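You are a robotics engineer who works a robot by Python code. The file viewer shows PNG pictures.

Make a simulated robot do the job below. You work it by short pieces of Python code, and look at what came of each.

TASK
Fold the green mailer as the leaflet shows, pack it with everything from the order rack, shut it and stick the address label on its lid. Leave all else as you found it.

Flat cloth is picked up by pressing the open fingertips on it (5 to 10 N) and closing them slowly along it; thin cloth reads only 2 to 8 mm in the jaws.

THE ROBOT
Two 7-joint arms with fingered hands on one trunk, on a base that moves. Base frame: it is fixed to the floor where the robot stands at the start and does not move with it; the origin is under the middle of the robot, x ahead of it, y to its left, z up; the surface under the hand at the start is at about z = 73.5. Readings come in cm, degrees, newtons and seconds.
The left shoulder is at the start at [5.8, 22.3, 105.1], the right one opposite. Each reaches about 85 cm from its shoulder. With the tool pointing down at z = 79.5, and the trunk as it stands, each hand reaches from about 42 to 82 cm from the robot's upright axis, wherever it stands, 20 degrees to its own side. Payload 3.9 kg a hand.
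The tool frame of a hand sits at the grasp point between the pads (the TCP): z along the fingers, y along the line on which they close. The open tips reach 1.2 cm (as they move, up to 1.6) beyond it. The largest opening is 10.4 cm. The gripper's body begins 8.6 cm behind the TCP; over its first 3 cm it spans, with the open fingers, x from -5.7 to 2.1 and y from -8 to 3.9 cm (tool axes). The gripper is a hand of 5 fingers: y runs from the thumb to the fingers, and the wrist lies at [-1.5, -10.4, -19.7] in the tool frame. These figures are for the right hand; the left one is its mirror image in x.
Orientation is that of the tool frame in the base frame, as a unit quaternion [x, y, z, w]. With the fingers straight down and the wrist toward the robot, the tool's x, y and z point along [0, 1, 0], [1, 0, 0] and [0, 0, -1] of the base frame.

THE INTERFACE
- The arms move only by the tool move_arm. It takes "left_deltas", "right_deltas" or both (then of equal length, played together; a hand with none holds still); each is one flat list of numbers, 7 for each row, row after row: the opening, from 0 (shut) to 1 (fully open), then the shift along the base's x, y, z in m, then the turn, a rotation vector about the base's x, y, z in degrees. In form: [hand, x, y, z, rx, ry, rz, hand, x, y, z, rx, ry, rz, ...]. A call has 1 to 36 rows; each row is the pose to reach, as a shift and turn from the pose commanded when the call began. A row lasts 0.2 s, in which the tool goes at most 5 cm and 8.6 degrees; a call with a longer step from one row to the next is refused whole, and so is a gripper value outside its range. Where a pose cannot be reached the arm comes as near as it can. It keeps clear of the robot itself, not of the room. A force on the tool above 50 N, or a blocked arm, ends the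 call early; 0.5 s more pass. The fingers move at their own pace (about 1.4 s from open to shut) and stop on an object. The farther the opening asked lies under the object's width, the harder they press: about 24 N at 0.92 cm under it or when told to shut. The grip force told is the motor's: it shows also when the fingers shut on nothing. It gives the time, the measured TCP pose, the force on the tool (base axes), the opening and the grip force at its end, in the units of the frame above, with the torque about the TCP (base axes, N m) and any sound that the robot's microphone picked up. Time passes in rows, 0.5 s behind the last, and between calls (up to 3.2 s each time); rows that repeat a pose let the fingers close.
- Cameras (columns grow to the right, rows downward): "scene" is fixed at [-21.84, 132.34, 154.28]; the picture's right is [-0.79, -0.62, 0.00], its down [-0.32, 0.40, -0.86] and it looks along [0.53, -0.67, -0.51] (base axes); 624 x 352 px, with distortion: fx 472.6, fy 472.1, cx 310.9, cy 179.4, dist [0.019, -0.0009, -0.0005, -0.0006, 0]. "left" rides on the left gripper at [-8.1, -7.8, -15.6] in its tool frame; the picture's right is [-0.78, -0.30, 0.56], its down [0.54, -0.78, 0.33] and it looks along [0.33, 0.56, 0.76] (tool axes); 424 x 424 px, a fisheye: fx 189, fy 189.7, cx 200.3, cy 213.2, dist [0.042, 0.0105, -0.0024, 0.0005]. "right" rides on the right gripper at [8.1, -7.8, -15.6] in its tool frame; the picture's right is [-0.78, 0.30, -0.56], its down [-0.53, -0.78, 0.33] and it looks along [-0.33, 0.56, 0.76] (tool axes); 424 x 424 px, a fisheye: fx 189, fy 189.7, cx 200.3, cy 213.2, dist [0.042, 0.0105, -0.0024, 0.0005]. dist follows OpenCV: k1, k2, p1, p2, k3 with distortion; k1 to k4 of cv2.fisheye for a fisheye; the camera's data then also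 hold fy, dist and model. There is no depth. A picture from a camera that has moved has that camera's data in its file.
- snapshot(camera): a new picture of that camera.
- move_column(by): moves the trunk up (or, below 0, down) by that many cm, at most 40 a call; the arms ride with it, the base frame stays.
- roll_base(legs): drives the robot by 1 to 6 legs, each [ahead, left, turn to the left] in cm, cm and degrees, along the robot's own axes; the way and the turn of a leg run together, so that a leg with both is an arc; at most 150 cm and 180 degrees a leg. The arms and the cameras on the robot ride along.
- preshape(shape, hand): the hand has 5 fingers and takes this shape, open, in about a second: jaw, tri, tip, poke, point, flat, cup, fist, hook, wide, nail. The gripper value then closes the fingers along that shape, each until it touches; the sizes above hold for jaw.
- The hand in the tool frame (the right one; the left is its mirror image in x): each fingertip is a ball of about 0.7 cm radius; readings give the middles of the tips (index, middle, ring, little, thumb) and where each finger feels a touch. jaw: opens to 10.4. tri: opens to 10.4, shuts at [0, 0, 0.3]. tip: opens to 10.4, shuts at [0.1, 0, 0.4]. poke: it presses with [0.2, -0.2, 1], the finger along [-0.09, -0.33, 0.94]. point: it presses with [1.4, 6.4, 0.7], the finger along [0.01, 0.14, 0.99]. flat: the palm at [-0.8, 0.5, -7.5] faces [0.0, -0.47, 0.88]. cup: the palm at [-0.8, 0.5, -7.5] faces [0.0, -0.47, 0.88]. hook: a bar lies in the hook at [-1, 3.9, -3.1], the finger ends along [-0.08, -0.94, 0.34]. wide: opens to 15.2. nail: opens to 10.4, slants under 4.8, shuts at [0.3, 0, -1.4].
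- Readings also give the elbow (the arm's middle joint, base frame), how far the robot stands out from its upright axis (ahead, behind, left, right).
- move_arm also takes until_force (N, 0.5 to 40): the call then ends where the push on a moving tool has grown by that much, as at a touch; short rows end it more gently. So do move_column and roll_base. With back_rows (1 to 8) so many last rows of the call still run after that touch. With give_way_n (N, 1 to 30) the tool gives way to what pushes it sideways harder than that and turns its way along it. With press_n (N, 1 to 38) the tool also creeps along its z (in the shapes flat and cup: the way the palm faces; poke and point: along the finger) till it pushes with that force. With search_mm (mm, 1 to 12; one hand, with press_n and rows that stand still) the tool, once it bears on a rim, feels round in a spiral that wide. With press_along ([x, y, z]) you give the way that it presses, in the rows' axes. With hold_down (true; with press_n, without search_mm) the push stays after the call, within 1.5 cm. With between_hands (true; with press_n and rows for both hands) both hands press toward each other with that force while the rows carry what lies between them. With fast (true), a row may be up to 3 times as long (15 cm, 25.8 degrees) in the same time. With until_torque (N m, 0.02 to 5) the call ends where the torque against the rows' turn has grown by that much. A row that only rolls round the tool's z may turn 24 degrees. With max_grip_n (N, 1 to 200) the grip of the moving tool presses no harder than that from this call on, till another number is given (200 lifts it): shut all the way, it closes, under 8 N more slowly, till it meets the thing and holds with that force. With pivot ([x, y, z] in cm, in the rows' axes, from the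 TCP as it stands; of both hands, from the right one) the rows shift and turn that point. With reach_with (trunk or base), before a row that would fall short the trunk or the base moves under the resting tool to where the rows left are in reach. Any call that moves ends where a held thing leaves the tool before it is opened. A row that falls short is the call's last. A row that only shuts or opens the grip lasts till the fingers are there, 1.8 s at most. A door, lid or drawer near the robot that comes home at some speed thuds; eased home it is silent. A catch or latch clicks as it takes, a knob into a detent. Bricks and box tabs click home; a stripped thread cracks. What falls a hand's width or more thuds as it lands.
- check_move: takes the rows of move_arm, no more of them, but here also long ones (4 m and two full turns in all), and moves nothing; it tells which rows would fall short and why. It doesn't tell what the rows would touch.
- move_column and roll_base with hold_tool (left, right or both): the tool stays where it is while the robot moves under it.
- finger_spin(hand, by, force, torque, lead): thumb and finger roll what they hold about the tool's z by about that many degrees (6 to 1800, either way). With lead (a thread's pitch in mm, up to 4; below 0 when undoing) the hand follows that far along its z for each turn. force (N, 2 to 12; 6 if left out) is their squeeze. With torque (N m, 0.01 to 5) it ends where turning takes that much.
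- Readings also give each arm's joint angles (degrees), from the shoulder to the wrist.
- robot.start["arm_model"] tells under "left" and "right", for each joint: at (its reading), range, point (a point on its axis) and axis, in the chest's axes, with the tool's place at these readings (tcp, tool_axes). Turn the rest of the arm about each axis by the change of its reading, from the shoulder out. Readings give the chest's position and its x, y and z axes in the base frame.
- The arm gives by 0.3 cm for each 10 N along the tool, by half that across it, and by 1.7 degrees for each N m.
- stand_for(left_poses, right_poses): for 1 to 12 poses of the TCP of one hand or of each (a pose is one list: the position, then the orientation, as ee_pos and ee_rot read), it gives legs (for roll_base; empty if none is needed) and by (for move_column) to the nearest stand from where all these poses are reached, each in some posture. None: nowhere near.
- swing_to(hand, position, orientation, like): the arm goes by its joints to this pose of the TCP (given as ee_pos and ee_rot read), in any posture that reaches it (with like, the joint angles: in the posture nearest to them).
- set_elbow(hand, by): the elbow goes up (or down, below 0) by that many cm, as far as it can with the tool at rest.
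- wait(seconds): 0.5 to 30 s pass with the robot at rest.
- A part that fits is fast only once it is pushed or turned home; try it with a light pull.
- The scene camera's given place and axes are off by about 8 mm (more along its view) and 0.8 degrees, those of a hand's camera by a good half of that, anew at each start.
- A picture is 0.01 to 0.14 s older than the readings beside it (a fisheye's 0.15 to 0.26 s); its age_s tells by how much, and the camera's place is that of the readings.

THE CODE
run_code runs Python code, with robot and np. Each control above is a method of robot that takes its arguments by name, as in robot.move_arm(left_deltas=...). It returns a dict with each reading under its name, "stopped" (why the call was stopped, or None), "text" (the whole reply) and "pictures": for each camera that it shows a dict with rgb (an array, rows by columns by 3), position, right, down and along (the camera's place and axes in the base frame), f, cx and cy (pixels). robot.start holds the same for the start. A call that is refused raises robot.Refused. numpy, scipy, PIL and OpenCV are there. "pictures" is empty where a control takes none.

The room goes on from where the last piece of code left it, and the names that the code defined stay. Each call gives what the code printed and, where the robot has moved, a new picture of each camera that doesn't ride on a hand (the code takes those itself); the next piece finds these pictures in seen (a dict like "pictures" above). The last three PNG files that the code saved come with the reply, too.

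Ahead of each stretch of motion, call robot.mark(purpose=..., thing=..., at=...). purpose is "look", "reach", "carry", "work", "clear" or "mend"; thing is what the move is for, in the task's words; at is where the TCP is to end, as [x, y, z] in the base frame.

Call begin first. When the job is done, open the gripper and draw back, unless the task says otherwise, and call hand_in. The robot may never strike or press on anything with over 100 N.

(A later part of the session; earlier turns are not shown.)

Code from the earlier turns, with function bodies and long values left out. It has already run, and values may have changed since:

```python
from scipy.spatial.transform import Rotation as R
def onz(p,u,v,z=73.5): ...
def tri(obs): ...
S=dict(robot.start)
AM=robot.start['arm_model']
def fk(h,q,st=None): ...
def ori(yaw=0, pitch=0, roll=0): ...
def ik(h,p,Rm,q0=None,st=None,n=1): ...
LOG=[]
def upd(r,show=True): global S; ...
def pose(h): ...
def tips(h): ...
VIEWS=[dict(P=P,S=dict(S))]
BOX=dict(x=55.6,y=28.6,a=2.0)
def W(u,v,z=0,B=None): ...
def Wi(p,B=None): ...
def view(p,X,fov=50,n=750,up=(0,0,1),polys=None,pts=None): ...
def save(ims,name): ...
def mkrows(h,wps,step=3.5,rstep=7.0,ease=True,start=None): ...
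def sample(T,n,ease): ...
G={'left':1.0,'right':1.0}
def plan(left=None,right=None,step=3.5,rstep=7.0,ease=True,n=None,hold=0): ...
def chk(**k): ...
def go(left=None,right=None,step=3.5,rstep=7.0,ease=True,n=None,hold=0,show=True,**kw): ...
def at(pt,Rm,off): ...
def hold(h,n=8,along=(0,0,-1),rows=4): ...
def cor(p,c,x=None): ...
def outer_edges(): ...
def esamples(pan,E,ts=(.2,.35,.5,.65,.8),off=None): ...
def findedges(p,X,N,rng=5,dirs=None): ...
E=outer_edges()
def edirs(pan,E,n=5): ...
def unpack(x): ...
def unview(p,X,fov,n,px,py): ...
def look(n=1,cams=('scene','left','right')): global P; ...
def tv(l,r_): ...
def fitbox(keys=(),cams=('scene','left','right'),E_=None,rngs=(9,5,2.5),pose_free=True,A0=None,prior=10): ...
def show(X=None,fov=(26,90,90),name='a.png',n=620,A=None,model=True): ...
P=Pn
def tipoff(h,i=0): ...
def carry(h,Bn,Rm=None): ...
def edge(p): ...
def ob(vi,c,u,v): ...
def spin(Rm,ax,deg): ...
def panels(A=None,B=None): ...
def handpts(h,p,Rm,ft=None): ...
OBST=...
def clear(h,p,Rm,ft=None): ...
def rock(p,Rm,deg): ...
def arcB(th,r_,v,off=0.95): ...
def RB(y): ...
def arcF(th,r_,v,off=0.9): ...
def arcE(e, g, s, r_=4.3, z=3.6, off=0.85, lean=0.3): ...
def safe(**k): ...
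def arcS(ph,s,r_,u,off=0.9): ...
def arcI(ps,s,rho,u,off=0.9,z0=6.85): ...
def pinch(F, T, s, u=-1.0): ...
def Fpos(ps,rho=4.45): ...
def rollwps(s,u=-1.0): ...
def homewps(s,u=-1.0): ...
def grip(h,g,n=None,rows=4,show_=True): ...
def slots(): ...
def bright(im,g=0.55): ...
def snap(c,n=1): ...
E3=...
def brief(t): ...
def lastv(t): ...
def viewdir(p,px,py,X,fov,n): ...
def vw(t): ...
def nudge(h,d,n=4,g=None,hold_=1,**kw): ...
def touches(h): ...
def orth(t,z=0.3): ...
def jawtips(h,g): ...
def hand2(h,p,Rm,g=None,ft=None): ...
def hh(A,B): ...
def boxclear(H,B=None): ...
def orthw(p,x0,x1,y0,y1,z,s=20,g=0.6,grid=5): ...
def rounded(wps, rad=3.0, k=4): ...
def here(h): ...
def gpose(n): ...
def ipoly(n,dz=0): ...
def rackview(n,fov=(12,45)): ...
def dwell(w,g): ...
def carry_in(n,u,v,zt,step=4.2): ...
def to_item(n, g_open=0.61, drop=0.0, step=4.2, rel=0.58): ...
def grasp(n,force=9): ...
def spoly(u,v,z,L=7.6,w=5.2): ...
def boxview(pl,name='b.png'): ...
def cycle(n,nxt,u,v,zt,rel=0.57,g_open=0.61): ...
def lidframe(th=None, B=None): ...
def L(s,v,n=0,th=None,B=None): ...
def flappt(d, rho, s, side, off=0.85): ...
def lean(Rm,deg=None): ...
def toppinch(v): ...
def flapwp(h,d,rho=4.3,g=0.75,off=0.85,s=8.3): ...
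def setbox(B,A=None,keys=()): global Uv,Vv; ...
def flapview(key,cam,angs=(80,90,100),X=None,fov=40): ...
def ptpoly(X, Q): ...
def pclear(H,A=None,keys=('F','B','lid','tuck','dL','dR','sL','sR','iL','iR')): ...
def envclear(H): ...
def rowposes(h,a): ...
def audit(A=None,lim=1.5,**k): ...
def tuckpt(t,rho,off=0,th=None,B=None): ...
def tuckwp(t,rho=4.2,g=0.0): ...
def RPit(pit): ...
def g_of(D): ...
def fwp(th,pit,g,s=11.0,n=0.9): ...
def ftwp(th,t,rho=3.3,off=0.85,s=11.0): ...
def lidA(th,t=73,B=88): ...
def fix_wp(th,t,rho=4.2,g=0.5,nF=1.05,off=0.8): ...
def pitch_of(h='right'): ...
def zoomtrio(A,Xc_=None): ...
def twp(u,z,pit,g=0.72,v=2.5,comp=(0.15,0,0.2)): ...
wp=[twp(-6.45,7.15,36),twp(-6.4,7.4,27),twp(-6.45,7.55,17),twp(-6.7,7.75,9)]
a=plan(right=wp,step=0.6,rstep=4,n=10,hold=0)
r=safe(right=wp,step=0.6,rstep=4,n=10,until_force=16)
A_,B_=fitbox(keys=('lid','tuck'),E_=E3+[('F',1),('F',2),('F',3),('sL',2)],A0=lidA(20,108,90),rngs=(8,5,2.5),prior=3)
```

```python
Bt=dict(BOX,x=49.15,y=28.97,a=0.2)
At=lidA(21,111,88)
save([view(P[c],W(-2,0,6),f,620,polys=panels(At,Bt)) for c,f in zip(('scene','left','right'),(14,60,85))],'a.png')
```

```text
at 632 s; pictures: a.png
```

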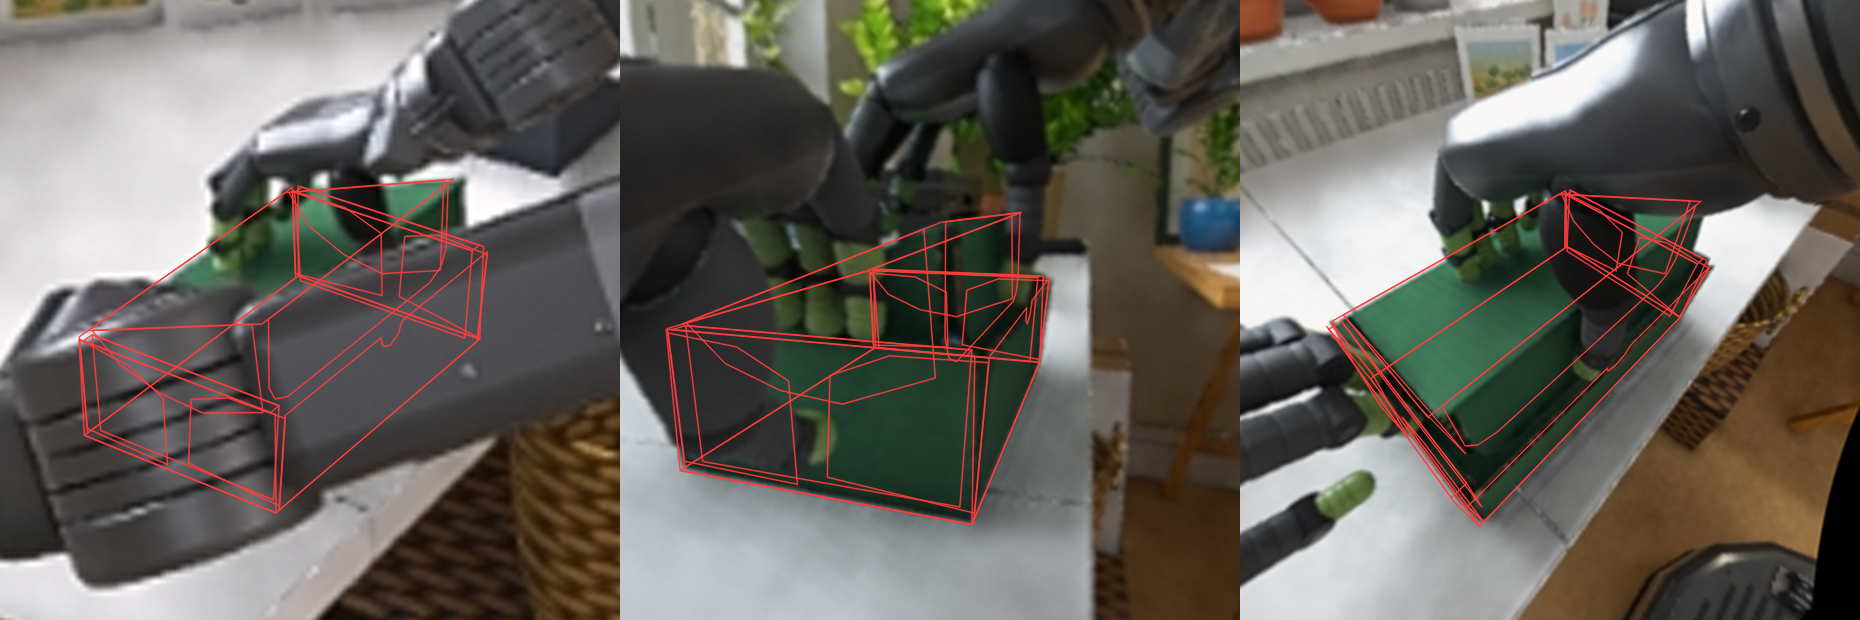

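```python
setbox(dict(BOX,x=49.1,y=28.97,a=0.2)); YW=2.0
def ffw(u,z,pit,g=0.72,v=2.4):
    Rm=RPit(pit); ft=jawtips('right',g); c=(ft[0]+ft[1])/2; c[0]=0
    return (at(W(u,v,z),Rm,c),Rm,g)
wp=[ffw(1.1,9.05,7),ffw(-0.1,8.95,6),ffw(-0.4,7.95,4)]
print(Wi(here('right')[0]).round(2),pitch_of())
for w in wp:
    ft=jawtips('right',w[2]); print(Wi(w[0]).round(2),round(w[2],2),Wi(w[0]+w[1]@ft[0]).round(2),Wi(w[0]+w[1]@ft[4]).round(2),ik('right',w[0],w[1])[0].round(0))
aa=plan(right=wp,step=0.6,rstep=4,n=9,hold=0)
lift=[0,0,0.05,0.2,0.42,0.64,0.82,0.95,1.0]
aa['left_deltas']=[float(x) for f in lift for x in (0.3,0,0.015*f*f,0.036*f,0,0,0)]
print(np.c_[np.array(aa['right_deltas']).reshape(-1,7)[:,1:]*[100,100,100,1,1,1],np.array(aa['left_deltas']).reshape(-1,7)[:,1:4]*100].round(2))
print(robot.check_move(**aa)['text'][:60])
```

```text
[-2.13  2.47  8.81] (np.float64(9.175193637023455), np.float64(2.220733980729522))
[-3.35  2.24  8.88] 0.72 [1.08 3.   9.07] [-7.83  2.09  8.06] [ 67.  16. -83. 109.  21. -95.  84.]
[-4.56  2.24  8.86] 0.72 [-0.12  3.    8.97] [-9.04  2.09  8.12] [ 67.  16. -83. 110.  21. -97.  85.]
[-4.86  2.24  8.01] 0.72 [-0.42  3.    7.97] [-9.37  2.09  7.43] [ 66.  16. -82. 110.  23. -96.  84.]
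[[-0.21 -0.04  0.01 -0.09  0.36 -0.05  0.    0.    0.  ]
 [-0.62 -0.11  0.04 -0.27  1.08 -0.14  0.    0.    0.  ]
 [-1.03 -0.19  0.06 -0.45  1.81 -0.23  0.    0.    0.18]
 [-1.44 -0.23  0.07 -0.54  2.33 -0.27  0.    0.06  0.72]
 [-1.86 -0.23  0.06 -0.54  2.68 -0.27  0.    0.26  1.51]
 [-2.28 -0.23  0.05 -0.55  3.03 -0.27  0.    0.61  2.3 ]
 [-2.51 -0.23 -0.21 -0.55  3.75 -0.26  0.    1.01  2.95]
 [-2.65 -0.23 -0.6  -0.56  4.69 -0.26  0.    1.35  3.42]
 [-2.72 -0.23 -0.8  -0.56  5.15 -0.26  0.    1.5   3.6 ]]
every row is in reach
left fingertips at the last pose, as n
at 632 s; pictures: scene
```

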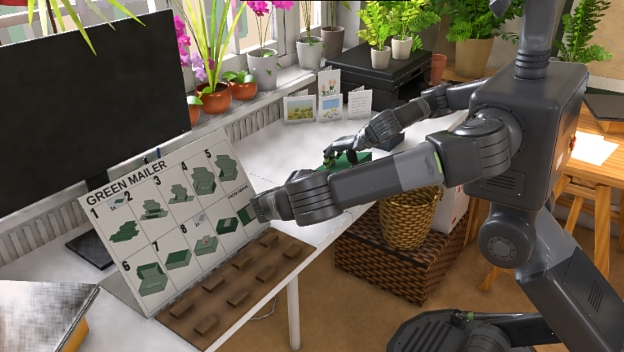

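```python
lift=[0,0,0,0,0.08,0.3,0.6,0.87,1.0]
aa['left_deltas']=[float(x) for f in lift for x in (0.3,0,0.015*f*f,0.036*f,0,0,0)]
robot.mark(purpose='work',thing='lid of the green mailer',at=[float(x) for x in wp[-1][0]])
r=robot.move_arm(**aa); upd(r); LOG.append(r['text'])
look(2)
print(np.array([Wi(t) for t in tips('right')]).round(2), r['right_fingertips'], r.get('right_touch'))
At=lidA(3,92,88)
save([view(P[c],W(-2,0,6),f,620,polys=panels(At)) for c,f in zip(('scene','left','right'),(14,60,85))],'a.png')
save([view(P[c],W(-2,0,6),f,620) for c,f in zip(('scene','left','right'),(14,60,85))],'b.png')
```

```text
t 633.8 stopped: None
  left [47.16 43.11 82.14] F [-0.3, -0.1, -0.4] w 3.26 g 0.1 jaw q [81, 49, -110, 75, 5, 59, 60]
  right [44.54 31.06 81.09] F [-1.4, -0.2, 2.9] w 7.59 g 0.0 jaw q [66, 16, -82, 110, 22, -96, 84]
  extra {'right_touch': [None, [-0.91, 4.64, 1.26], None, None, None], "left joints allow a turn about the tool's z of": [360.0, -260.0], "right joints allow a turn about the tool's z of": [90.0, -240.0]}
[[-0.1   2.85  7.45]
 [-0.08  1.13  7.54]
 [-0.01 -0.49  7.85]
 [-0.26 -2.    9.26]
 [-9.06  1.88  7.01]] [[0.6, 4.46, 0.42], [-1.12, 4.43, 0.34], [-2.75, 4.46, 0.04], [-4.25, 4.25, -1.38], [-0.07, -4.54, 0.29]] [None, [-0.91, 4.64, 1.26], None, None, None]
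at 634 s; pictures: scene, a.png, b.png
```

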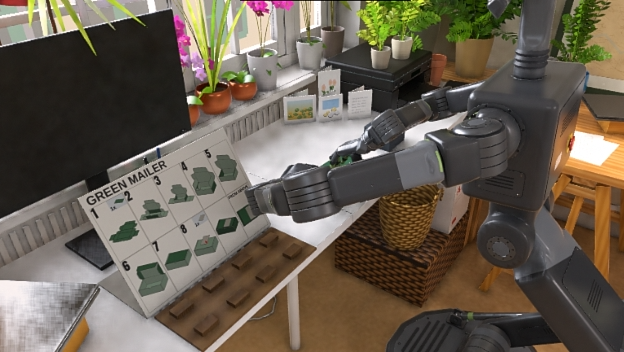

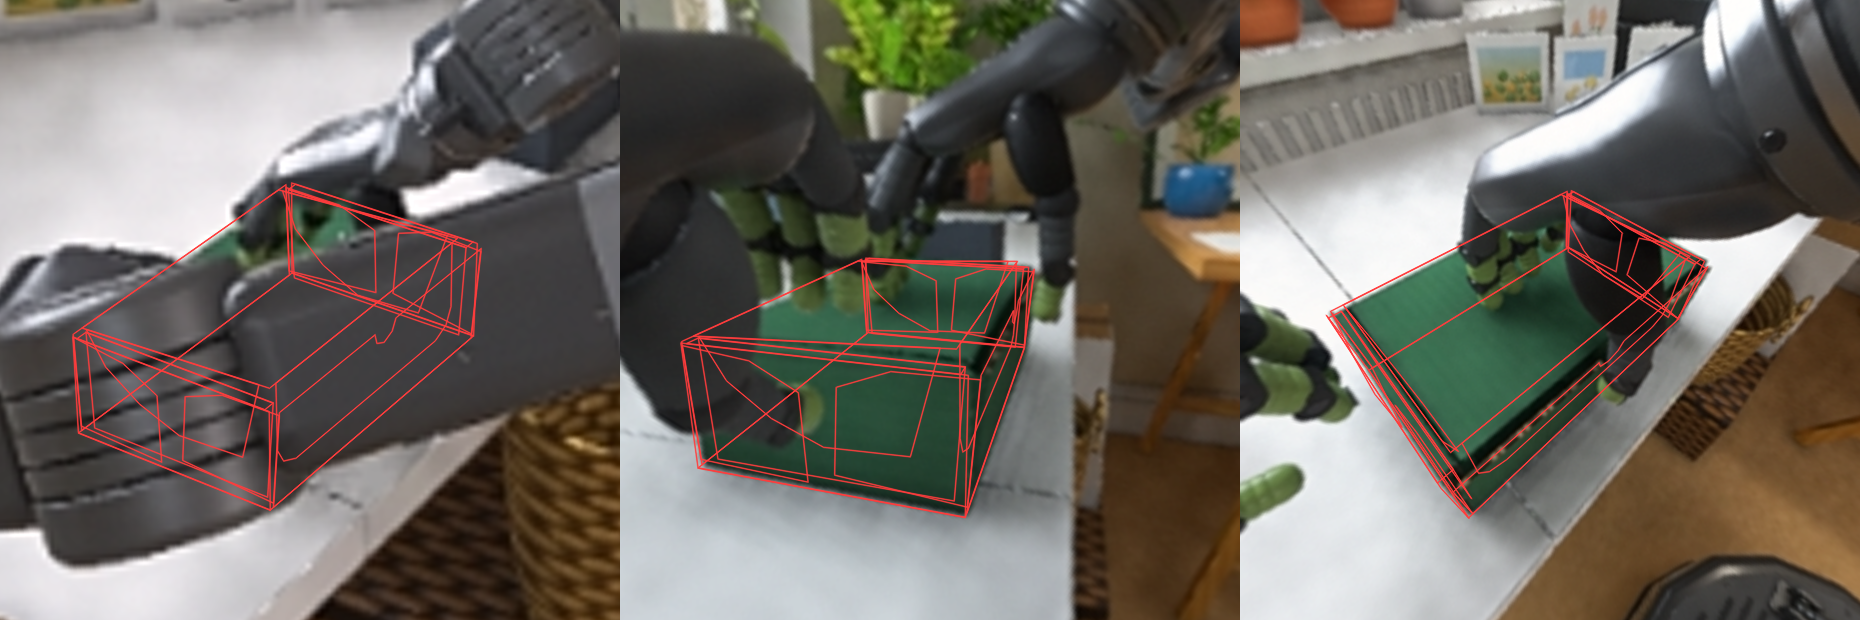

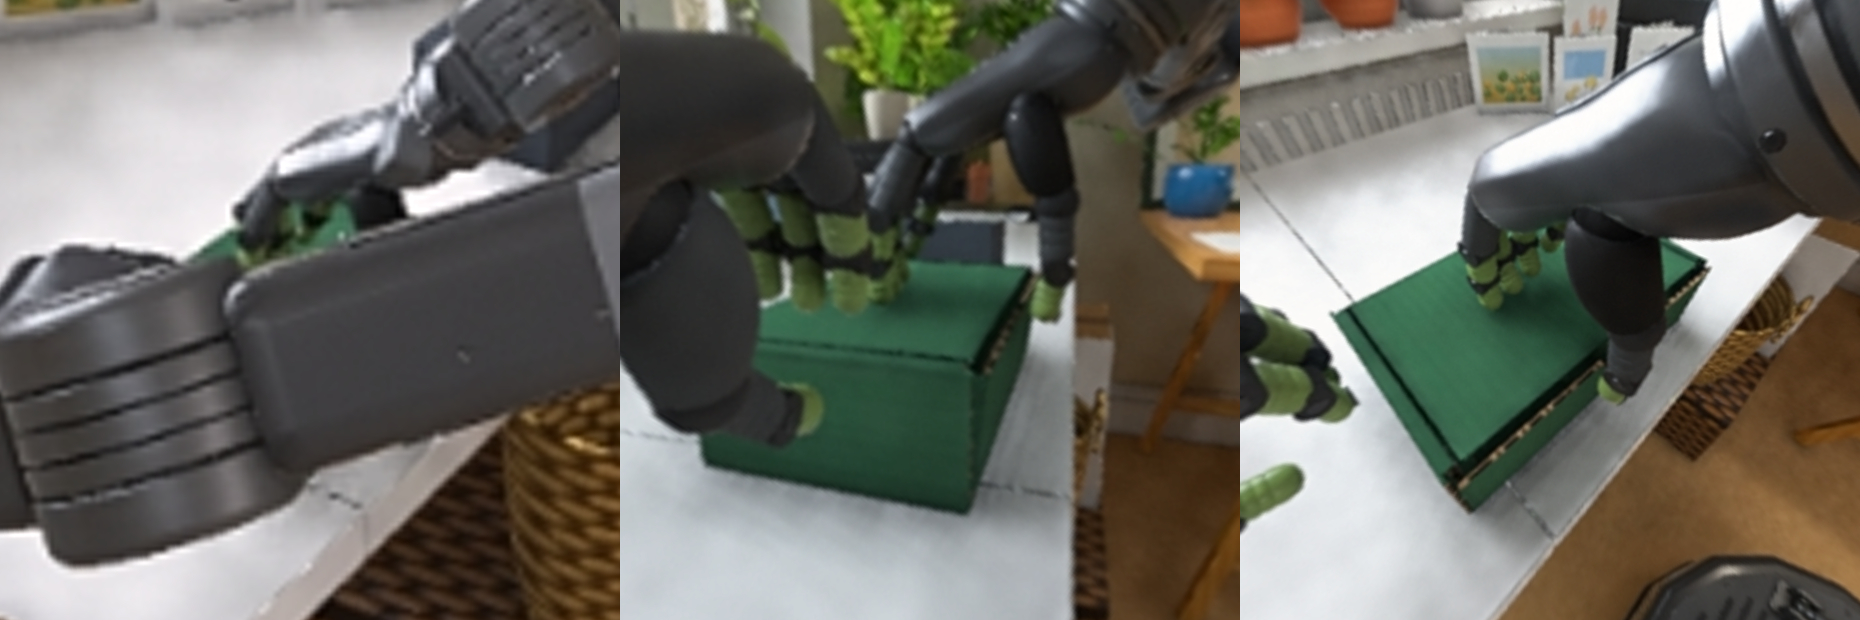

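```python
robot.mark(purpose='work',thing='lid of the green mailer',at=[float(x) for x in here('right')[0]+np.array([0,0,-0.4])])
r=robot.move_arm(right_deltas=[0.72,0,0,0,0,0,0]*10,press_n=9,press_along=[0,0,-1],hold_down=True); upd(r); LOG.append(r['text'])
look(3)
print(np.array([Wi(t) for t in tips('right')]).round(2), r['right_fingertips'], r.get('right_touch'))
save([bright(view(P['left'],W(-3,4,6),36,800)),bright(view(P['right'],W(-3,6,6),55,800))],'b.png')
```

```text
t 636.0 stopped: None
  left [47.13 43.07 82.09] F [-1.0, -0.1, -1.1] w 3.26 g 0.0 jaw q [81, 49, -110, 75, 5, 59, 60]
  right [44.58 31.08 80.95] F [-1.9, -1.1, 10.0] w 7.39 g 0.2 jaw q [66, 16, -82, 110, 22, -96, 84]
  extra {'left_mean force': [-0.07, -0.08, 0.05], 'right_mean force': [-1.14, -0.36, 7.62], 'right_still pressing with': 9, 'right_touch': [None, [-0.83, 4.48, 1.23], None, None, None], "right joints allow a turn about the tool's z of": [90.0, -240.0]}
[[ 0.02  2.86  7.51]
 [-0.07  1.2   7.37]
 [ 0.03 -0.47  7.76]
 [-0.23 -1.97  9.17]
 [-9.01  1.9   6.83]] [[0.58, 4.55, 0.27], [-1.08, 4.39, 0.41], [-2.75, 4.46, 0.04], [-4.25, 4.25, -1.38], [-0.07, -4.54, 0.29]] [None, [-0.83, 4.48, 1.23], None, None, None]
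at 636 s; pictures: scene, b.png
```

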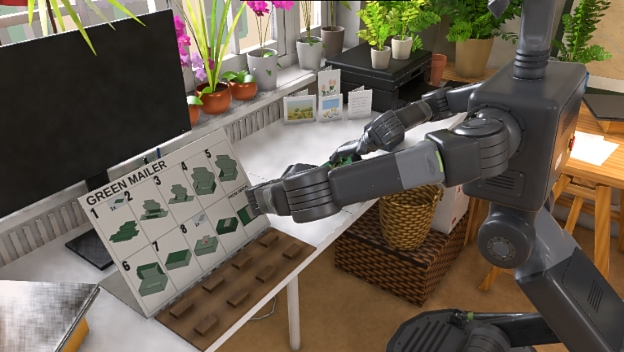

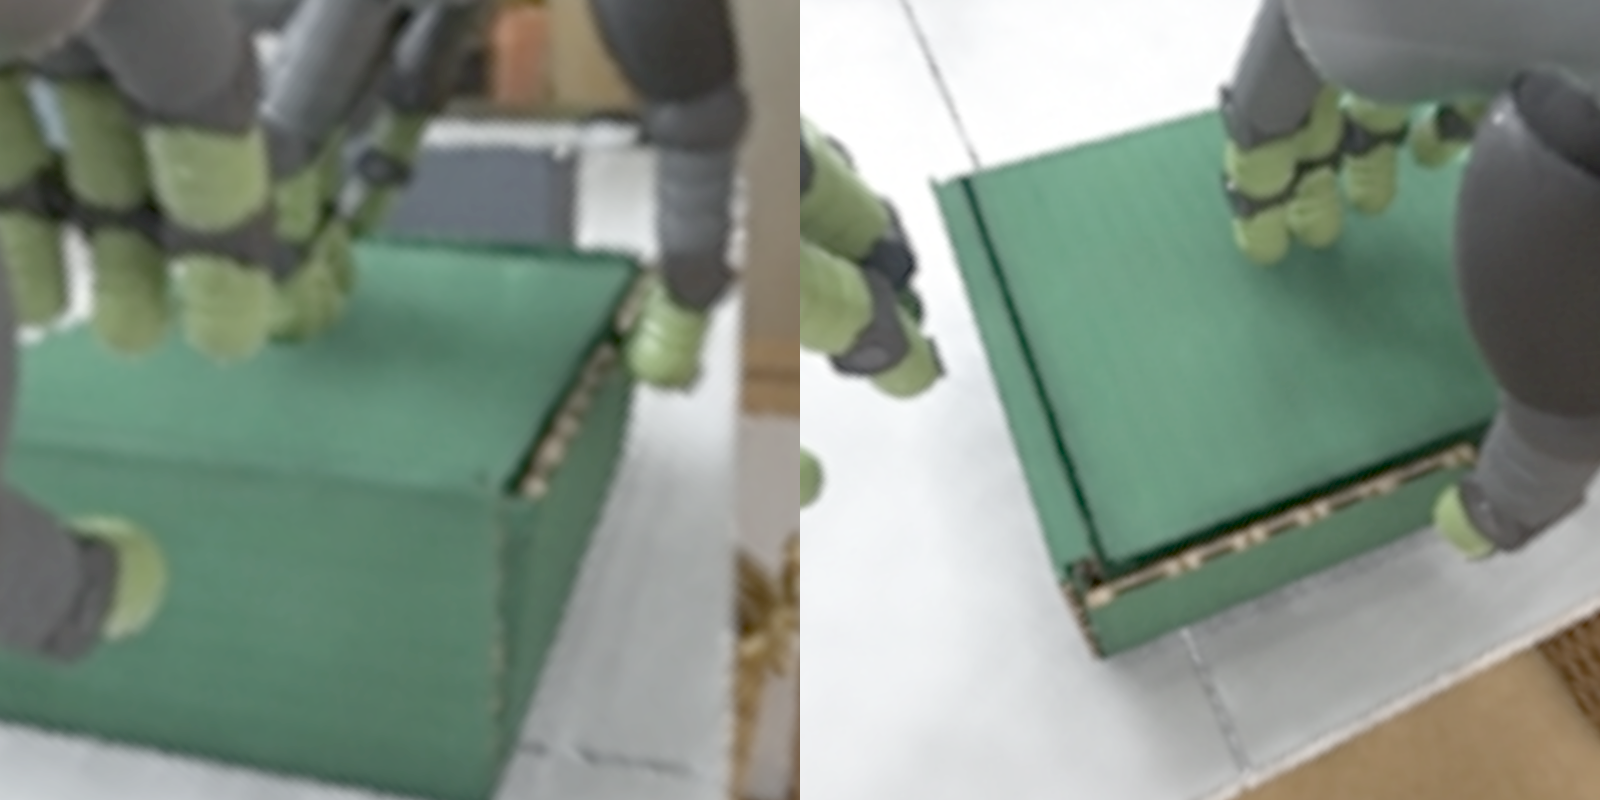

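```python
print(len(VIEWS)); print(OBST)
XL=np.array([50,-8.4,80.5])
cand=[]
for i,V in enumerate(VIEWS):
    for c in ('left','right'):
        if c in V['P']:
            p=V['P'][c]; d=XL-np.array(p['position']); dist=np.linalg.norm(d); ang=np.degrees(np.arccos(d@np.array(p['along'])/dist))
            if ang<62: cand.append((round(dist,1),i,c,round(ang),np.round(p['position'],0).tolist()))
cand.sort(); 
for c in cand[:25]: print(c)
```

```text
142
{'dispenser': ([48.5, -14.5, 73], [60.5, -1.8, 80.8]), 'label': ([45.4, -12.6, 80], [58, -4, 81.3]), 'table': ([38.3, -100, 70.5], [95, 150, 73.55]), 'rack': ([37, 56, 73], [54, 98, 77])}
(np.float64(10.3), 16, 'right', 50, [50.0, -7.0, 91.0])
(np.float64(15.4), 25, 'right', 51, [46.0, -4.0, 95.0])
(np.float64(24.6), 103, 'right', 37, [36.0, -5.0, 100.0])
(np.float64(24.6), 105, 'right', 37, [36.0, -5.0, 100.0])
(np.float64(24.6), 112, 'right', 37, [36.0, -5.0, 101.0])
(np.float64(24.7), 100, 'right', 38, [36.0, -5.0, 101.0])
(np.float64(24.7), 101, 'right', 38, [36.0, -5.0, 101.0])
(np.float64(24.7), 102, 'right', 38, [36.0, -5.0, 101.0])
(np.float64(24.7), 104, 'right', 38, [36.0, -5.0, 101.0])
(np.float64(24.8), 106, 'right', 37, [36.0, -5.0, 101.0])
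(np.float64(24.8), 107, 'right', 38, [36.0, -5.0, 101.0])
(np.float64(24.8), 108, 'right', 38, [36.0, -5.0, 101.0])
(np.float64(24.8), 109, 'right', 37, [36.0, -5.0, 101.0])
(np.float64(24.8), 110, 'right', 37, [36.0, -5.0, 101.0])
(np.float64(24.8), 111, 'right', 38, [36.0, -5.0, 101.0])
(np.float64(30.5), 30, 'right', 61, [24.0, 6.0, 88.0])
(np.float64(31.3), 11, 'right', 40, [37.0, 7.0, 105.0])
(np.float64(31.5), 12, 'right', 40, [37.0, 7.0, 105.0])
(np.float64(31.5), 13, 'right', 40, [37.0, 7.0, 105.0])
(np.float64(31.5), 14, 'right', 40, [37.0, 7.0, 105.0])
(np.float64(31.5), 15, 'right', 40, [37.0, 7.0, 105.0])
(np.float64(34.1), 0, 'right', 32, [47.0, -3.0, 114.0])
(np.float64(35.7), 5, 'right', 48, [33.0, 21.0, 91.0])
(np.float64(35.7), 6, 'right', 48, [33.0, 21.0, 91.0])
(np.float64(37.8), 95, 'left', 49, [36.0, 24.0, 94.0])
at 636 s; pictures: none, as the robot has not moved
```

```python
ims=[view(VIEWS[i]['P'][c],XL+np.array([1,0,0]),f,620) for i,c,f in ((25,'right',75),(103,'right',50),(30,'right',40))]
save(ims,'a.png')
ims=[view(VIEWS[i]['P'][c],XL+np.array([1,0,0]),f,620) for i,c,f in ((11,'right',40),(0,'right',36),(5,'right',36))]
save(ims,'b.png')
save([view(VIEWS[95]['P']['left'],XL,34,620),view(VIEWS[0]['P']['scene'],XL,8,620),view(VIEWS[-3]['P']['left'],XL,24,620)],'c.png')
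```

```text
at 636 s; pictures: a.png, b.png, c.png
```

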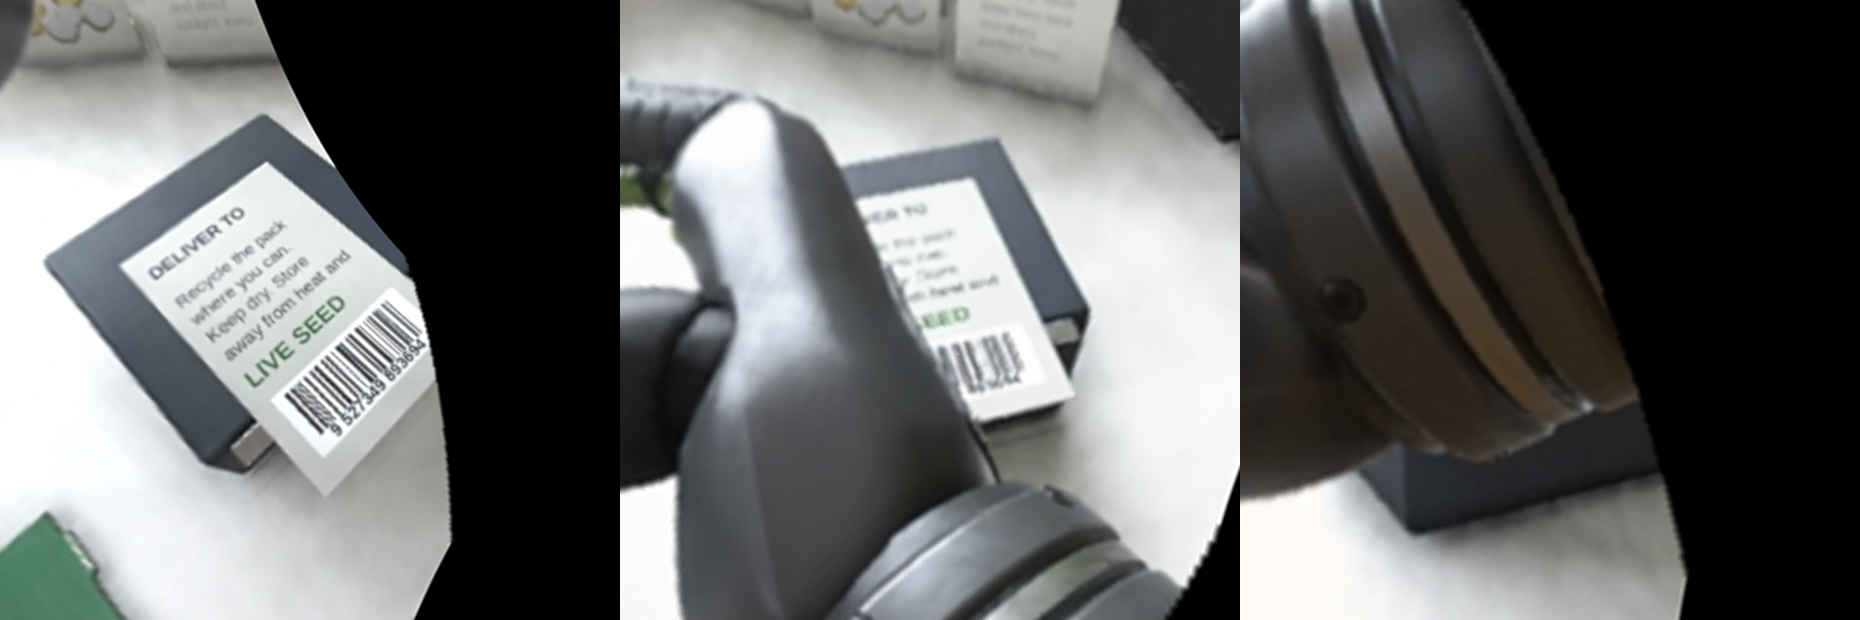

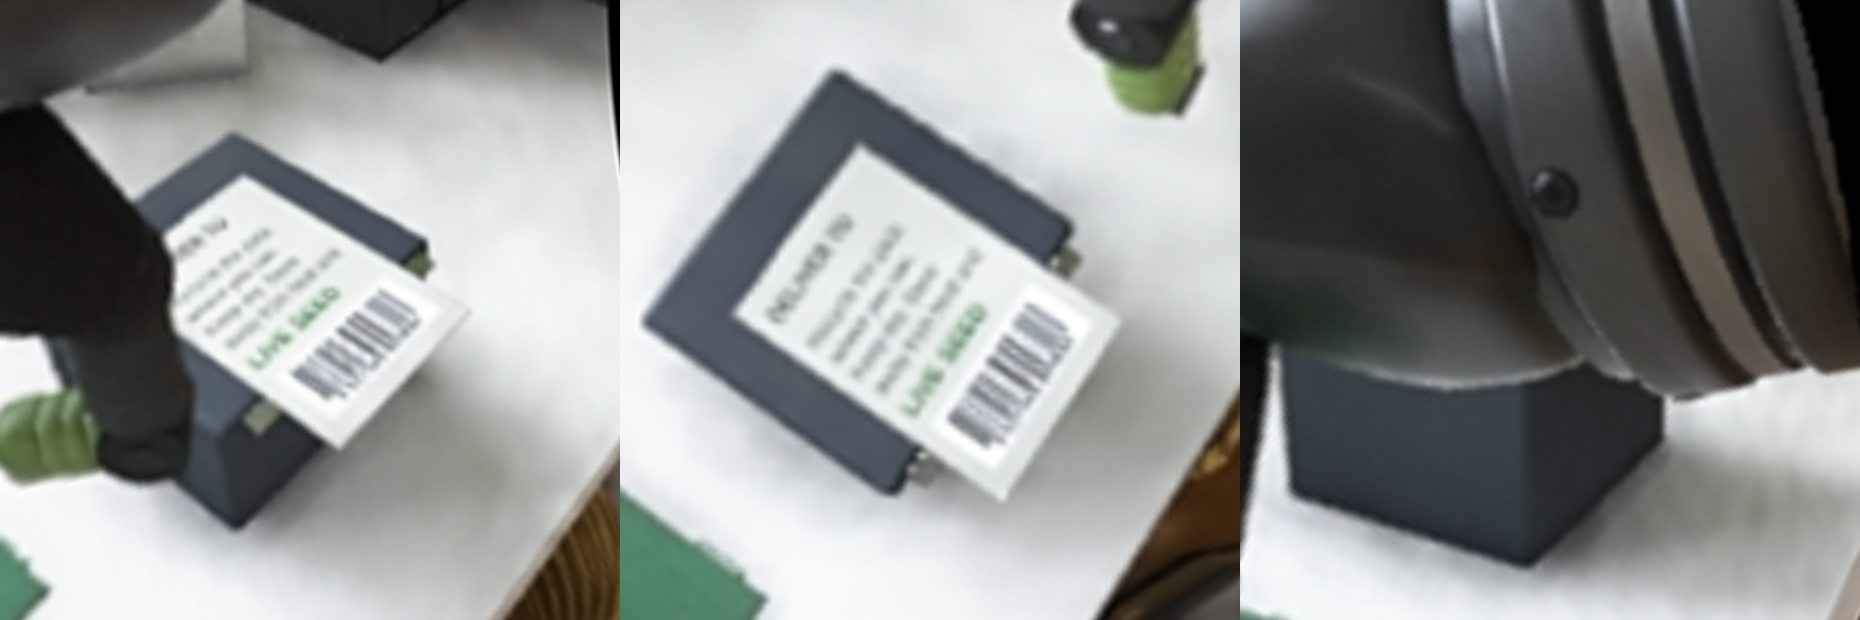

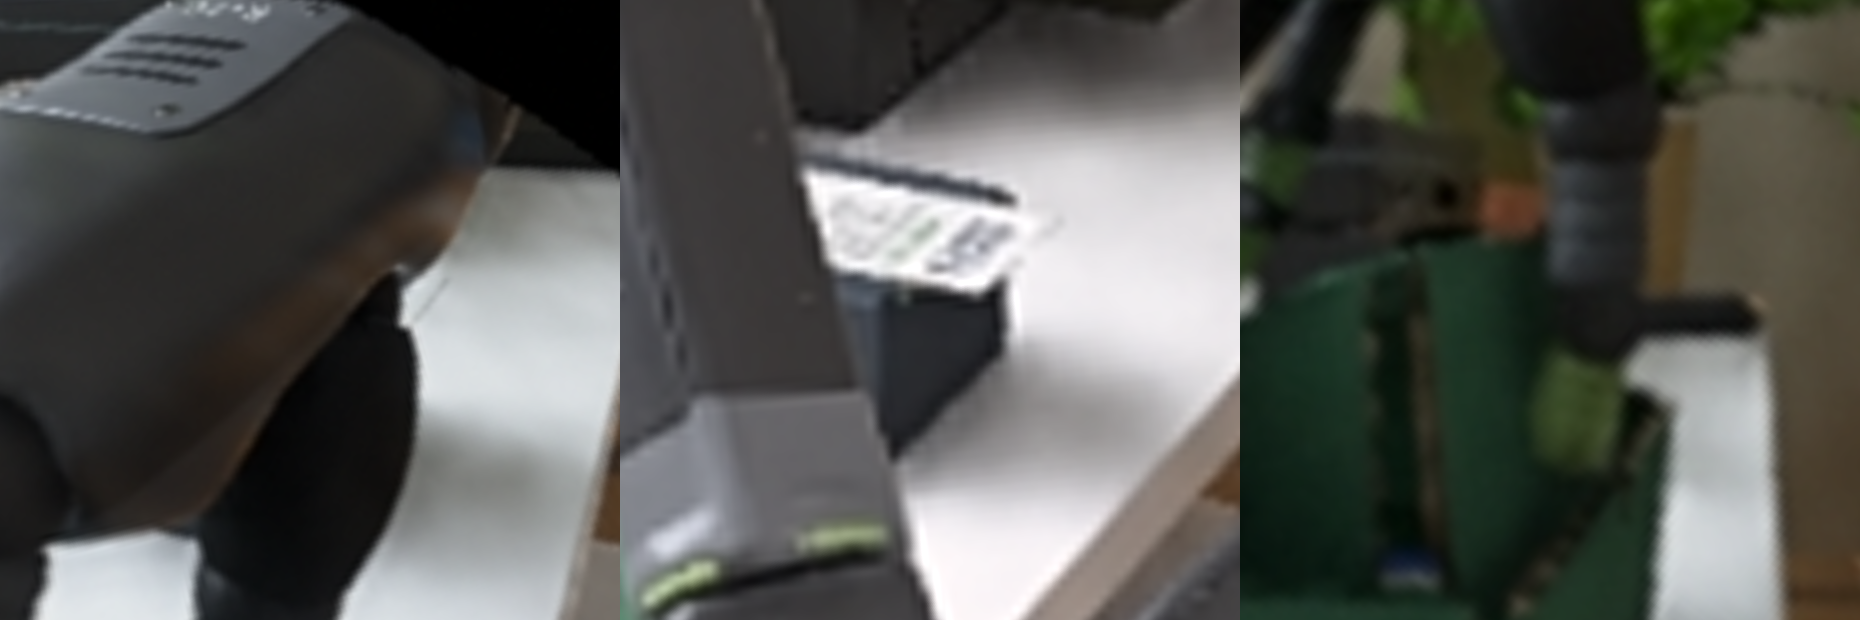

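```python
XC=XL+np.array([1,0,0])
def ob(i,f,px,py,c='right'):
    p=VIEWS[i]['P'][c]; uv=np.ravel(unview(p,XC,f,620,px,py)); return (p,uv[0],uv[1])
PT={'FL':[(25,75,121,265),(0,36,111,314)],
    'FR':[(25,75,268,161),(103,50,355,178),(11,40,243,175),(0,36,239,142)],
    'NL':[(25,75,326,496),(11,40,339,448),(0,36,384,499)],
    'NR':[(103,50,455,396),(11,40,473,312),(0,36,501,318)],
    'barL':[(25,75,249,467),(11,40,258,436),(0,36,302,488)],
    'barR':[(103,50,462,339),(11,40,437,262),(0,36,463,258)],
    'dNL':[(25,75,204,460),(11,40,215,433),(0,36,274,496)],
    'dNR':[(103,50,471,312),(11,40,428,242),(0,36,454,226)],
    'dFR':[(25,75,262,113),(103,50,379,139),(11,40,233,131),(0,36,217,68)]}
LB={}
for k,v in PT.items():
    Xk,e=tri([ob(*a) for a in v]); LB[k]=Xk; print(k,Xk.round(2),np.round(e,2),'at z80.7:',[np.round(onz(*ob(*a),80.7)[:2],2).tolist() for a in v])
# table front edge near the dispenser
for a in [(11,40,497,619),(11,40,619,447),(0,36,478,619),(0,36,619,400)]:
    print(np.round(onz(*ob(*a),73.55),2))
```

```text
FL [56.05 -3.98 82.49] [0.02 0.02] at z80.7: [[57.49, -3.99], [56.55, -4.0]]
FR [ 56.97 -11.55  81.46] [0.18 0.3  0.47 0.37] at z80.7: [[57.81, -11.94], [57.56, -12.04], [58.03, -11.86], [56.84, -11.86]]
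NL [45.53 -4.32 81.92] [0.26 0.35 0.54] at z80.7: [[45.75, -4.39], [46.2, -4.6], [44.96, -4.59]]
NR [ 45.66 -11.82  81.64] [0.15 0.44 0.31] at z80.7: [[46.07, -12.32], [46.36, -12.27], [45.33, -12.2]]
barL [47.79 -3.04 81.65] [0.18 0.37 0.4 ] at z80.7: [[48.05, -3.11], [48.47, -3.14], [47.44, -3.2]]
barR [ 47.94 -12.88  81.58] [0.28 0.55 0.29] at z80.7: [[48.25, -13.43], [48.87, -13.39], [47.67, -13.2]]
dNL [48.58 -2.17 82.15] [0.35 0.52 0.64] at z80.7: [[49.21, -2.14], [49.59, -2.26], [48.05, -2.41]]
dNR [ 48.9  -13.61  81.55] [0.25 0.54 0.33] at z80.7: [[49.33, -14.21], [49.78, -14.02], [48.62, -13.98]]
dFR [ 59.42 -13.33  81.37] [0.28 0.36 0.46 0.41] at z80.7: [[60.42, -13.71], [59.94, -13.89], [60.47, -13.63], [59.28, -13.69]]
[39.81 -6.41 73.55]
[ 40.17 -15.94  73.55]
[38.61 -3.29 73.55]
[ 38.91 -14.22  73.55]
at 636 s; pictures: none, as the robot has not moved
```

```python
import re
for i,t in enumerate(LOG):
    for h in ('right','left'):
        m=re.search(h+r'_width: ([-\d.]+)',t); f=re.search(h+r'_grasp_force: ([-\d.]+)',t)
        if m and float(m.group(1))<0.9 and float(f.group(1))>3:
            sh=re.search(h+r'_shape: (\w+)',t).group(1)
            print(i,h,sh,m.group(1),f.group(1),re.search(h+r'_fingertips: (.*)',t).group(1),re.search(h+r'_touch: (.*)',t).group(1) if re.search(h+r'_touch: (.*)',t) else '')
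print(AM['right']['range'],AM['left']['range'])
def RL(yaw,pit): return ori(yaw,pit)
for yaw in (2,15,30):
    q,e=ik('right',np.array([46.6,-8.2,81.3]),RL(yaw,88)); print('disp',yaw,q.round(0),round(e,2), fk('right',q)[2] if False else '')
    Rm=R.from_rotvec([0,np.radians(15),0]).as_matrix()@RL(yaw,88)
    q2,e=ik('right',np.array([44.6,27.2,83]),Rm,q0=q); print(' lid',q2.round(0),round(e,2))
```

```text
73 left jaw 0.8 23.7 [[-0.56, 1.02, 0.29], [1.04, 0.96, 0.27], [2.69, 1.17, -0.08], [4.31, 0.98, -1.17], [0.01, -0.99, 0.23]] [[-0.62, 0.55, 0.25], [1.08, 0.54, 0.37], -, [4.33, 0.51, -1.23], [-0.05, -0.47, 0.15]]
74 left jaw 0.76 23.9 [[-0.65, 0.9, 0.34], [1.05, 1.06, 0.19], [2.67, 0.98, -0.11], [4.46, 0.92, -1.18], [0.01, -0.99, 0.23]] [[-0.54, 0.45, 0.28], [1.09, 0.5, 0.19], [2.73, 0.63, -0.16], [4.37, 0.42, -1.28], [0.05, -0.53, 0.21]]
76 left jaw 0.66 11.7 [[-0.55, 0.86, 0.46], [1.13, 0.78, 0.23], [2.7, 0.65, 0.12], [4.17, 0.56, -1.21], [-0.02, -1.12, 0.17]] [[-0.59, 0.35, 0.39], [1.1, 0.38, 0.34], [2.78, 0.05, 0.07], -, [-0.02, -0.63, 0.23]]
77 left jaw 0.64 12.5 [[-0.55, 0.86, 0.46], [1.13, 0.78, 0.23], [2.75, 0.58, 0.05], [4.17, 0.56, -1.21], [-0.02, -1.12, 0.17]] [[-0.63, 0.33, 0.44], [0.92, 0.22, 0.42], [2.66, 0.05, 0.02], -, [0.16, -0.57, 0.21]]
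78 left jaw 0.47 20.2 [[-0.43, 0.71, 0.37], [1.19, 0.71, 0.39], [2.75, 0.58, 0.05], [4.33, 0.46, -1.24], [0.13, -1.2, 0.21]] [[-0.49, 0.46, 0.35], [1.03, 0.23, 0.33], [2.62, 0.11, -0.03], [4.24, -0.15, -1.29], [0.08, -0.59, 0.2]]
88 right jaw 0.77 24.6 [[0.53, 0.98, 0.25], [-1.18, 1.07, 0.23], [-2.81, 1.09, -0.04], [-4.33, 1.15, -1.19], [0.03, -0.9, 0.2]] [[0.56, 0.62, 0.35], [-1.17, 0.59, 0.28], [-2.76, 0.64, -0.18], [-4.25, 0.6, -1.18], [-0.07, -0.39, 0.18]]
89 right jaw 0.72 23.8 [[0.5, 0.89, 0.29], [-1.26, 0.97, 0.23], [-2.81, 1.09, -0.04], [-4.28, 0.95, -1.15], [0.03, -0.9, 0.2]] [[0.43, 0.55, 0.26], [-1.26, 0.53, 0.19], [-2.78, 0.54, -0.13], [-4.28, 0.59, -1.36], [-0.08, -0.37, 0.23]]
104 right jaw 0.86 22.4 [[0.75, 1.0, 0.46], [-1.13, 1.07, 0.27], [-2.68, 1.15, 0.06], [-4.21, 0.9, -1.28], [0.16, -0.88, 0.12]] [[0.72, 0.53, 0.26], [-1.11, 0.58, 0.24], [-2.69, 0.71, -0.13], [-4.26, 0.65, -0.94], [0.11, -0.44, 0.25]]
125 right jaw 0.29 18.3 [[0.49, 0.76, 0.41], [-0.98, 0.67, 0.37], [-2.77, 0.53, 0.02], [-4.15, 0.5, -1.24], [0.14, -1.21, 0.28]] [[0.64, 0.36, 0.4], [-0.99, 0.02, 0.44], [-2.7, -0.01, 0.0], -, [0.0, -0.79, 0.23]]
126 right jaw 0.25 17.7 [[0.63, 0.61, 0.34], [-1.11, 0.67, 0.37], [-2.77, 0.53, 0.02], [-4.15, 0.44, -1.25], [0.14, -1.21, 0.28]] [[0.6, 0.29, 0.41], [-1.03, 0.1, 0.37], [-2.57, -0.05, 0.0], -, [-0.01, -0.74, 0.29]]
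127 right jaw 0.25 17.8 [[0.63, 0.61, 0.34], [-1.11, 0.67, 0.37], [-2.69, 0.43, 0.0], [-4.15, 0.44, -1.25], [0.14, -1.21, 0.28]] [[0.72, 0.26, 0.4], [-1.0, 0.11, 0.38], [-2.6, -0.09, -0.05], -, [0.02, -0.71, 0.31]]
164 left jaw 0.0 24.3 [[-0.5, 0.44, 0.4], [1.01, 0.4, 0.27], [2.77, 0.29, -0.07], [4.18, 0.35, -1.3], [-0.08, -0.7, 0.2]] [[-0.6, 0.11, 0.32], [1.0, -0.03, 0.29], [2.68, -0.18, -0.07], -, [0.0, -0.18, 0.26]]
165 left jaw 0.0 23.5 [[-0.53, 0.56, 0.45], [1.01, 0.4, 0.27], [2.77, 0.29, -0.07], [4.31, 0.27, -1.29], [-0.08, -0.7, 0.2]] [[-0.5, 0.15, 0.3], [0.96, -0.01, 0.24], [2.68, -0.15, 0.0], -, [0.03, -0.23, 0.28]]
166 left jaw 0.0 24.6 [[-0.58, 0.55, 0.43], [1.21, 0.51, 0.27], [2.77, 0.29, -0.07], [4.31, 0.27, -1.29], [0.01, -0.68, 0.26]] [[-0.71, 0.04, 0.41], [1.13, -0.04, 0.29], [2.73, -0.26, 0.01], -, [0.15, -0.19, 0.18]]
167 left jaw 0.0 24.5 [[-0.74, 0.49, 0.38], [1.23, 0.4, 0.33], [2.77, 0.29, -0.07], [4.2, 0.28, -1.27], [0.01, -0.68, 0.26]] [[-0.72, 0.12, 0.29], [1.08, -0.09, 0.29], [2.65, -0.29, 0.05], -, [0.03, -0.2, 0.18]]
168 left jaw 0.0 24.1 [[-0.74, 0.49, 0.38], [1.23, 0.4, 0.33], [2.77, 0.29, -0.07], [4.2, 0.28, -1.27], [0.01, -0.68, 0.26]] [[-0.66, 0.12, 0.4], [1.03, -0.09, 0.33], [2.69, -0.17, 0.01], -, [0.0, -0.22, 0.16]]
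169 left jaw 0.0 23.6 [[-0.43, 0.48, 0.37], [1.23, 0.4, 0.33], [2.77, 0.29, -0.07], [4.2, 0.28, -1.27], [0.01, -0.68, 0.26]] [[-0.5, 0.08, 0.33], [0.99, -0.01, 0.34], [2.69, -0.23, -0.04], -, [0.15, -0.24, 0.22]]
172 right jaw 0.0 24.1 [[0.74, 0.53, 0.28], [-1.09, 0.5, 0.31], [-2.68, 0.48, 0.07], [-4.25, 0.23, -1.27], [0.13, -0.74, 0.22]] [[0.69, 0.1, 0.33], [-1.15, 0.06, 0.34], [-2.65, -0.12, -0.04], [-4.27, -0.08, -1.22], [0.04, -0.26, 0.2]]
173 right jaw 0.0 24.1 [[0.74, 0.53, 0.28], [-1.09, 0.5, 0.31], [-2.72, 0.37, -0.06], [-4.25, 0.23, -1.27], [0.13, -0.74, 0.22]] [[0.75, 0.12, 0.33], [-1.23, 0.01, 0.36], [-2.71, -0.1, -0.01], [-4.31, -0.05, -1.12], [0.0, -0.23, 0.17]]
174 right jaw 0.0 24.0 [[0.74, 0.53, 0.28], [-1.15, 0.5, 0.27], [-2.72, 0.37, -0.06], [-4.2, 0.25, -1.23], [0.13, -0.74, 0.22]] [[0.63, 0.16, 0.34], [-0.99, 0.01, 0.24], [-2.7, -0.18, -0.15], [-4.15, -0.14, -1.28], [0.04, -0.18, 0.25]]
175 right jaw 0.0 23.5 [[0.74, 0.53, 0.28], [-1.15, 0.5, 0.27], [-2.72, 0.37, -0.06], [-4.2, 0.25, -1.23], [0.13, -0.74, 0.22]] [[0.71, 0.17, 0.31], [-0.98, 0.01, 0.28], [-2.66, -0.11, 0.0], [-4.21, -0.08, -1.3], [-0.01, -0.14, 0.28]]
176 right jaw 0.0 23.8 [[0.45, 0.45, 0.18], [-1.15, 0.5, 0.27], [-2.72, 0.37, -0.06], [-4.32, 0.33, -1.26], [0.01, -0.72, 0.26]] [[0.47, 0.03, 0.27], [-0.96, -0.04, 0.34], [-2.75, -0.08, -0.02], [-4.19, -0.11, -1.32], [0.03, -0.3, 0.18]]
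177 right jaw 0.0 24.0 [[0.45, 0.45, 0.18], [-1.15, 0.5, 0.27], [-2.72, 0.37, -0.06], [-4.32, 0.33, -1.26], [0.01, -0.72, 0.26]] [[0.51, 0.02, 0.2], [-1.0, 0.11, 0.37], [-2.75, -0.07, 0.0], [-4.17, -0.21, -1.37], [0.01, -0.2, 0.28]]
178 right jaw 0.0 24.4 [[0.45, 0.45, 0.18], [-1.15, 0.5, 0.27], [-2.72, 0.37, -0.06], [-4.32, 0.33, -1.26], [0.01, -0.72, 0.26]] [[0.57, 0.15, 0.26], [-1.01, 0.04, 0.22], [-2.71, -0.07, 0.0], [-4.23, -0.15, -1.31], [0.04, -0.23, 0.16]]
181 right jaw 0.05 23.9 [[0.65, 0.5, 0.39], [-1.15, 0.49, 0.24], [-2.75, 0.38, 0.15], [-4.3, 0.37, -1.14], [-0.05, -0.72, 0.27]] [[0.6, -0.02, 0.45], [-1.13, -0.11, 0.24], [-2.87, -0.1, 0.05], -, [0.01, -0.34, 0.35]]
182 right jaw 0.0 24.0 [[0.75, 0.4, 0.44], [-1.15, 0.4, 0.32], [-2.68, 0.3, 0.25], [-4.22, 0.39, -1.22], [0.05, -0.79, 0.15]] [[0.85, 0.0, 0.4], [-1.12, -0.01, 0.23], [-2.55, -0.05, 0.1], [-4.1, -0.02, -1.22], [0.08, -0.27, 0.31]]
183 right jaw 0.0 23.5 [[0.65, 0.51, 0.44], [-1.13, 0.46, 0.29], [-2.82, 0.3, 0.01], [-4.18, 0.18, -1.34], [0.05, -0.79, 0.15]] [[0.55, 0.1, 0.6], [-1.04, 0.28, 0.81], [-2.85, -0.16, 0.16], -, [0.01, -0.45, -0.01]]
[[-66.0, 170.0], [-23.0, 147.0], [-147.0, 147.0], [2.0, 144.0], [-164.0, 164.0], [-115.0, 115.0], [-172.0, 172.0]] [[-66.0, 170.0], [-23.0, 147.0], [-147.0, 147.0], [2.0, 144.0], [-164.0, 164.0], [-115.0, 115.0], [-172.0, 172.0]]
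disp 2 [  61.   54. -131.   85.  -75. -112.  157.] 0.0 
 lid [  60.   15. -120.  101.  -58. -112.  111.] 0.0
disp 15 [  61.   56. -132.   79.  -84. -108.  169.] 0.0 
 lid [  63.   22. -123.  104.  -63. -102.  121.] 0.0
disp 30 [  69.   56. -143.   81.  -90. -109.  169.] 4.76 
 lid [  70.   25. -132.  103.  -68.  -96.  138.] 0.0
at 636 s; pictures: none, as the robot has not moved
```

```python
print([k for k in S if 'chest' in k], S['chest position'],S['chest axes'])
for t in LOG:
    pass
seen_=set()
for t in LOG:
    m=re.search(r'trunk travel left \(down, up\): (.*)',t); c=re.search(r'chest position: (.*)',t); ax=re.search(r'chest axes: (.*)',t); b=re.search(r'robot x, y, heading: (.*)',t)
    if m and c:
        key=round(float(m.group(1).strip('[]').split(',')[0]))
        if key not in seen_: seen_.add(key); print(m.group(1),c.group(1),ax.group(1),b.group(1))
```

```text
['chest position', 'chest axes'] [-1.1, 27.57, 112.31] [[0.9958, 0.0315, -0.0857], [-0.0317, 0.9995, -0.0012], [0.0856, 0.004, 0.9963]]
[-23.6, 15.6] [7.25, 27.67, 111.9] [[0.9954, 0.0315, -0.0908], [-0.0316, 0.9995, -0.0001], [0.0907, 0.003, 0.9959]] [7.61, 27.52, 2.0]
at 636 s; pictures: none, as the robot has not moved
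```

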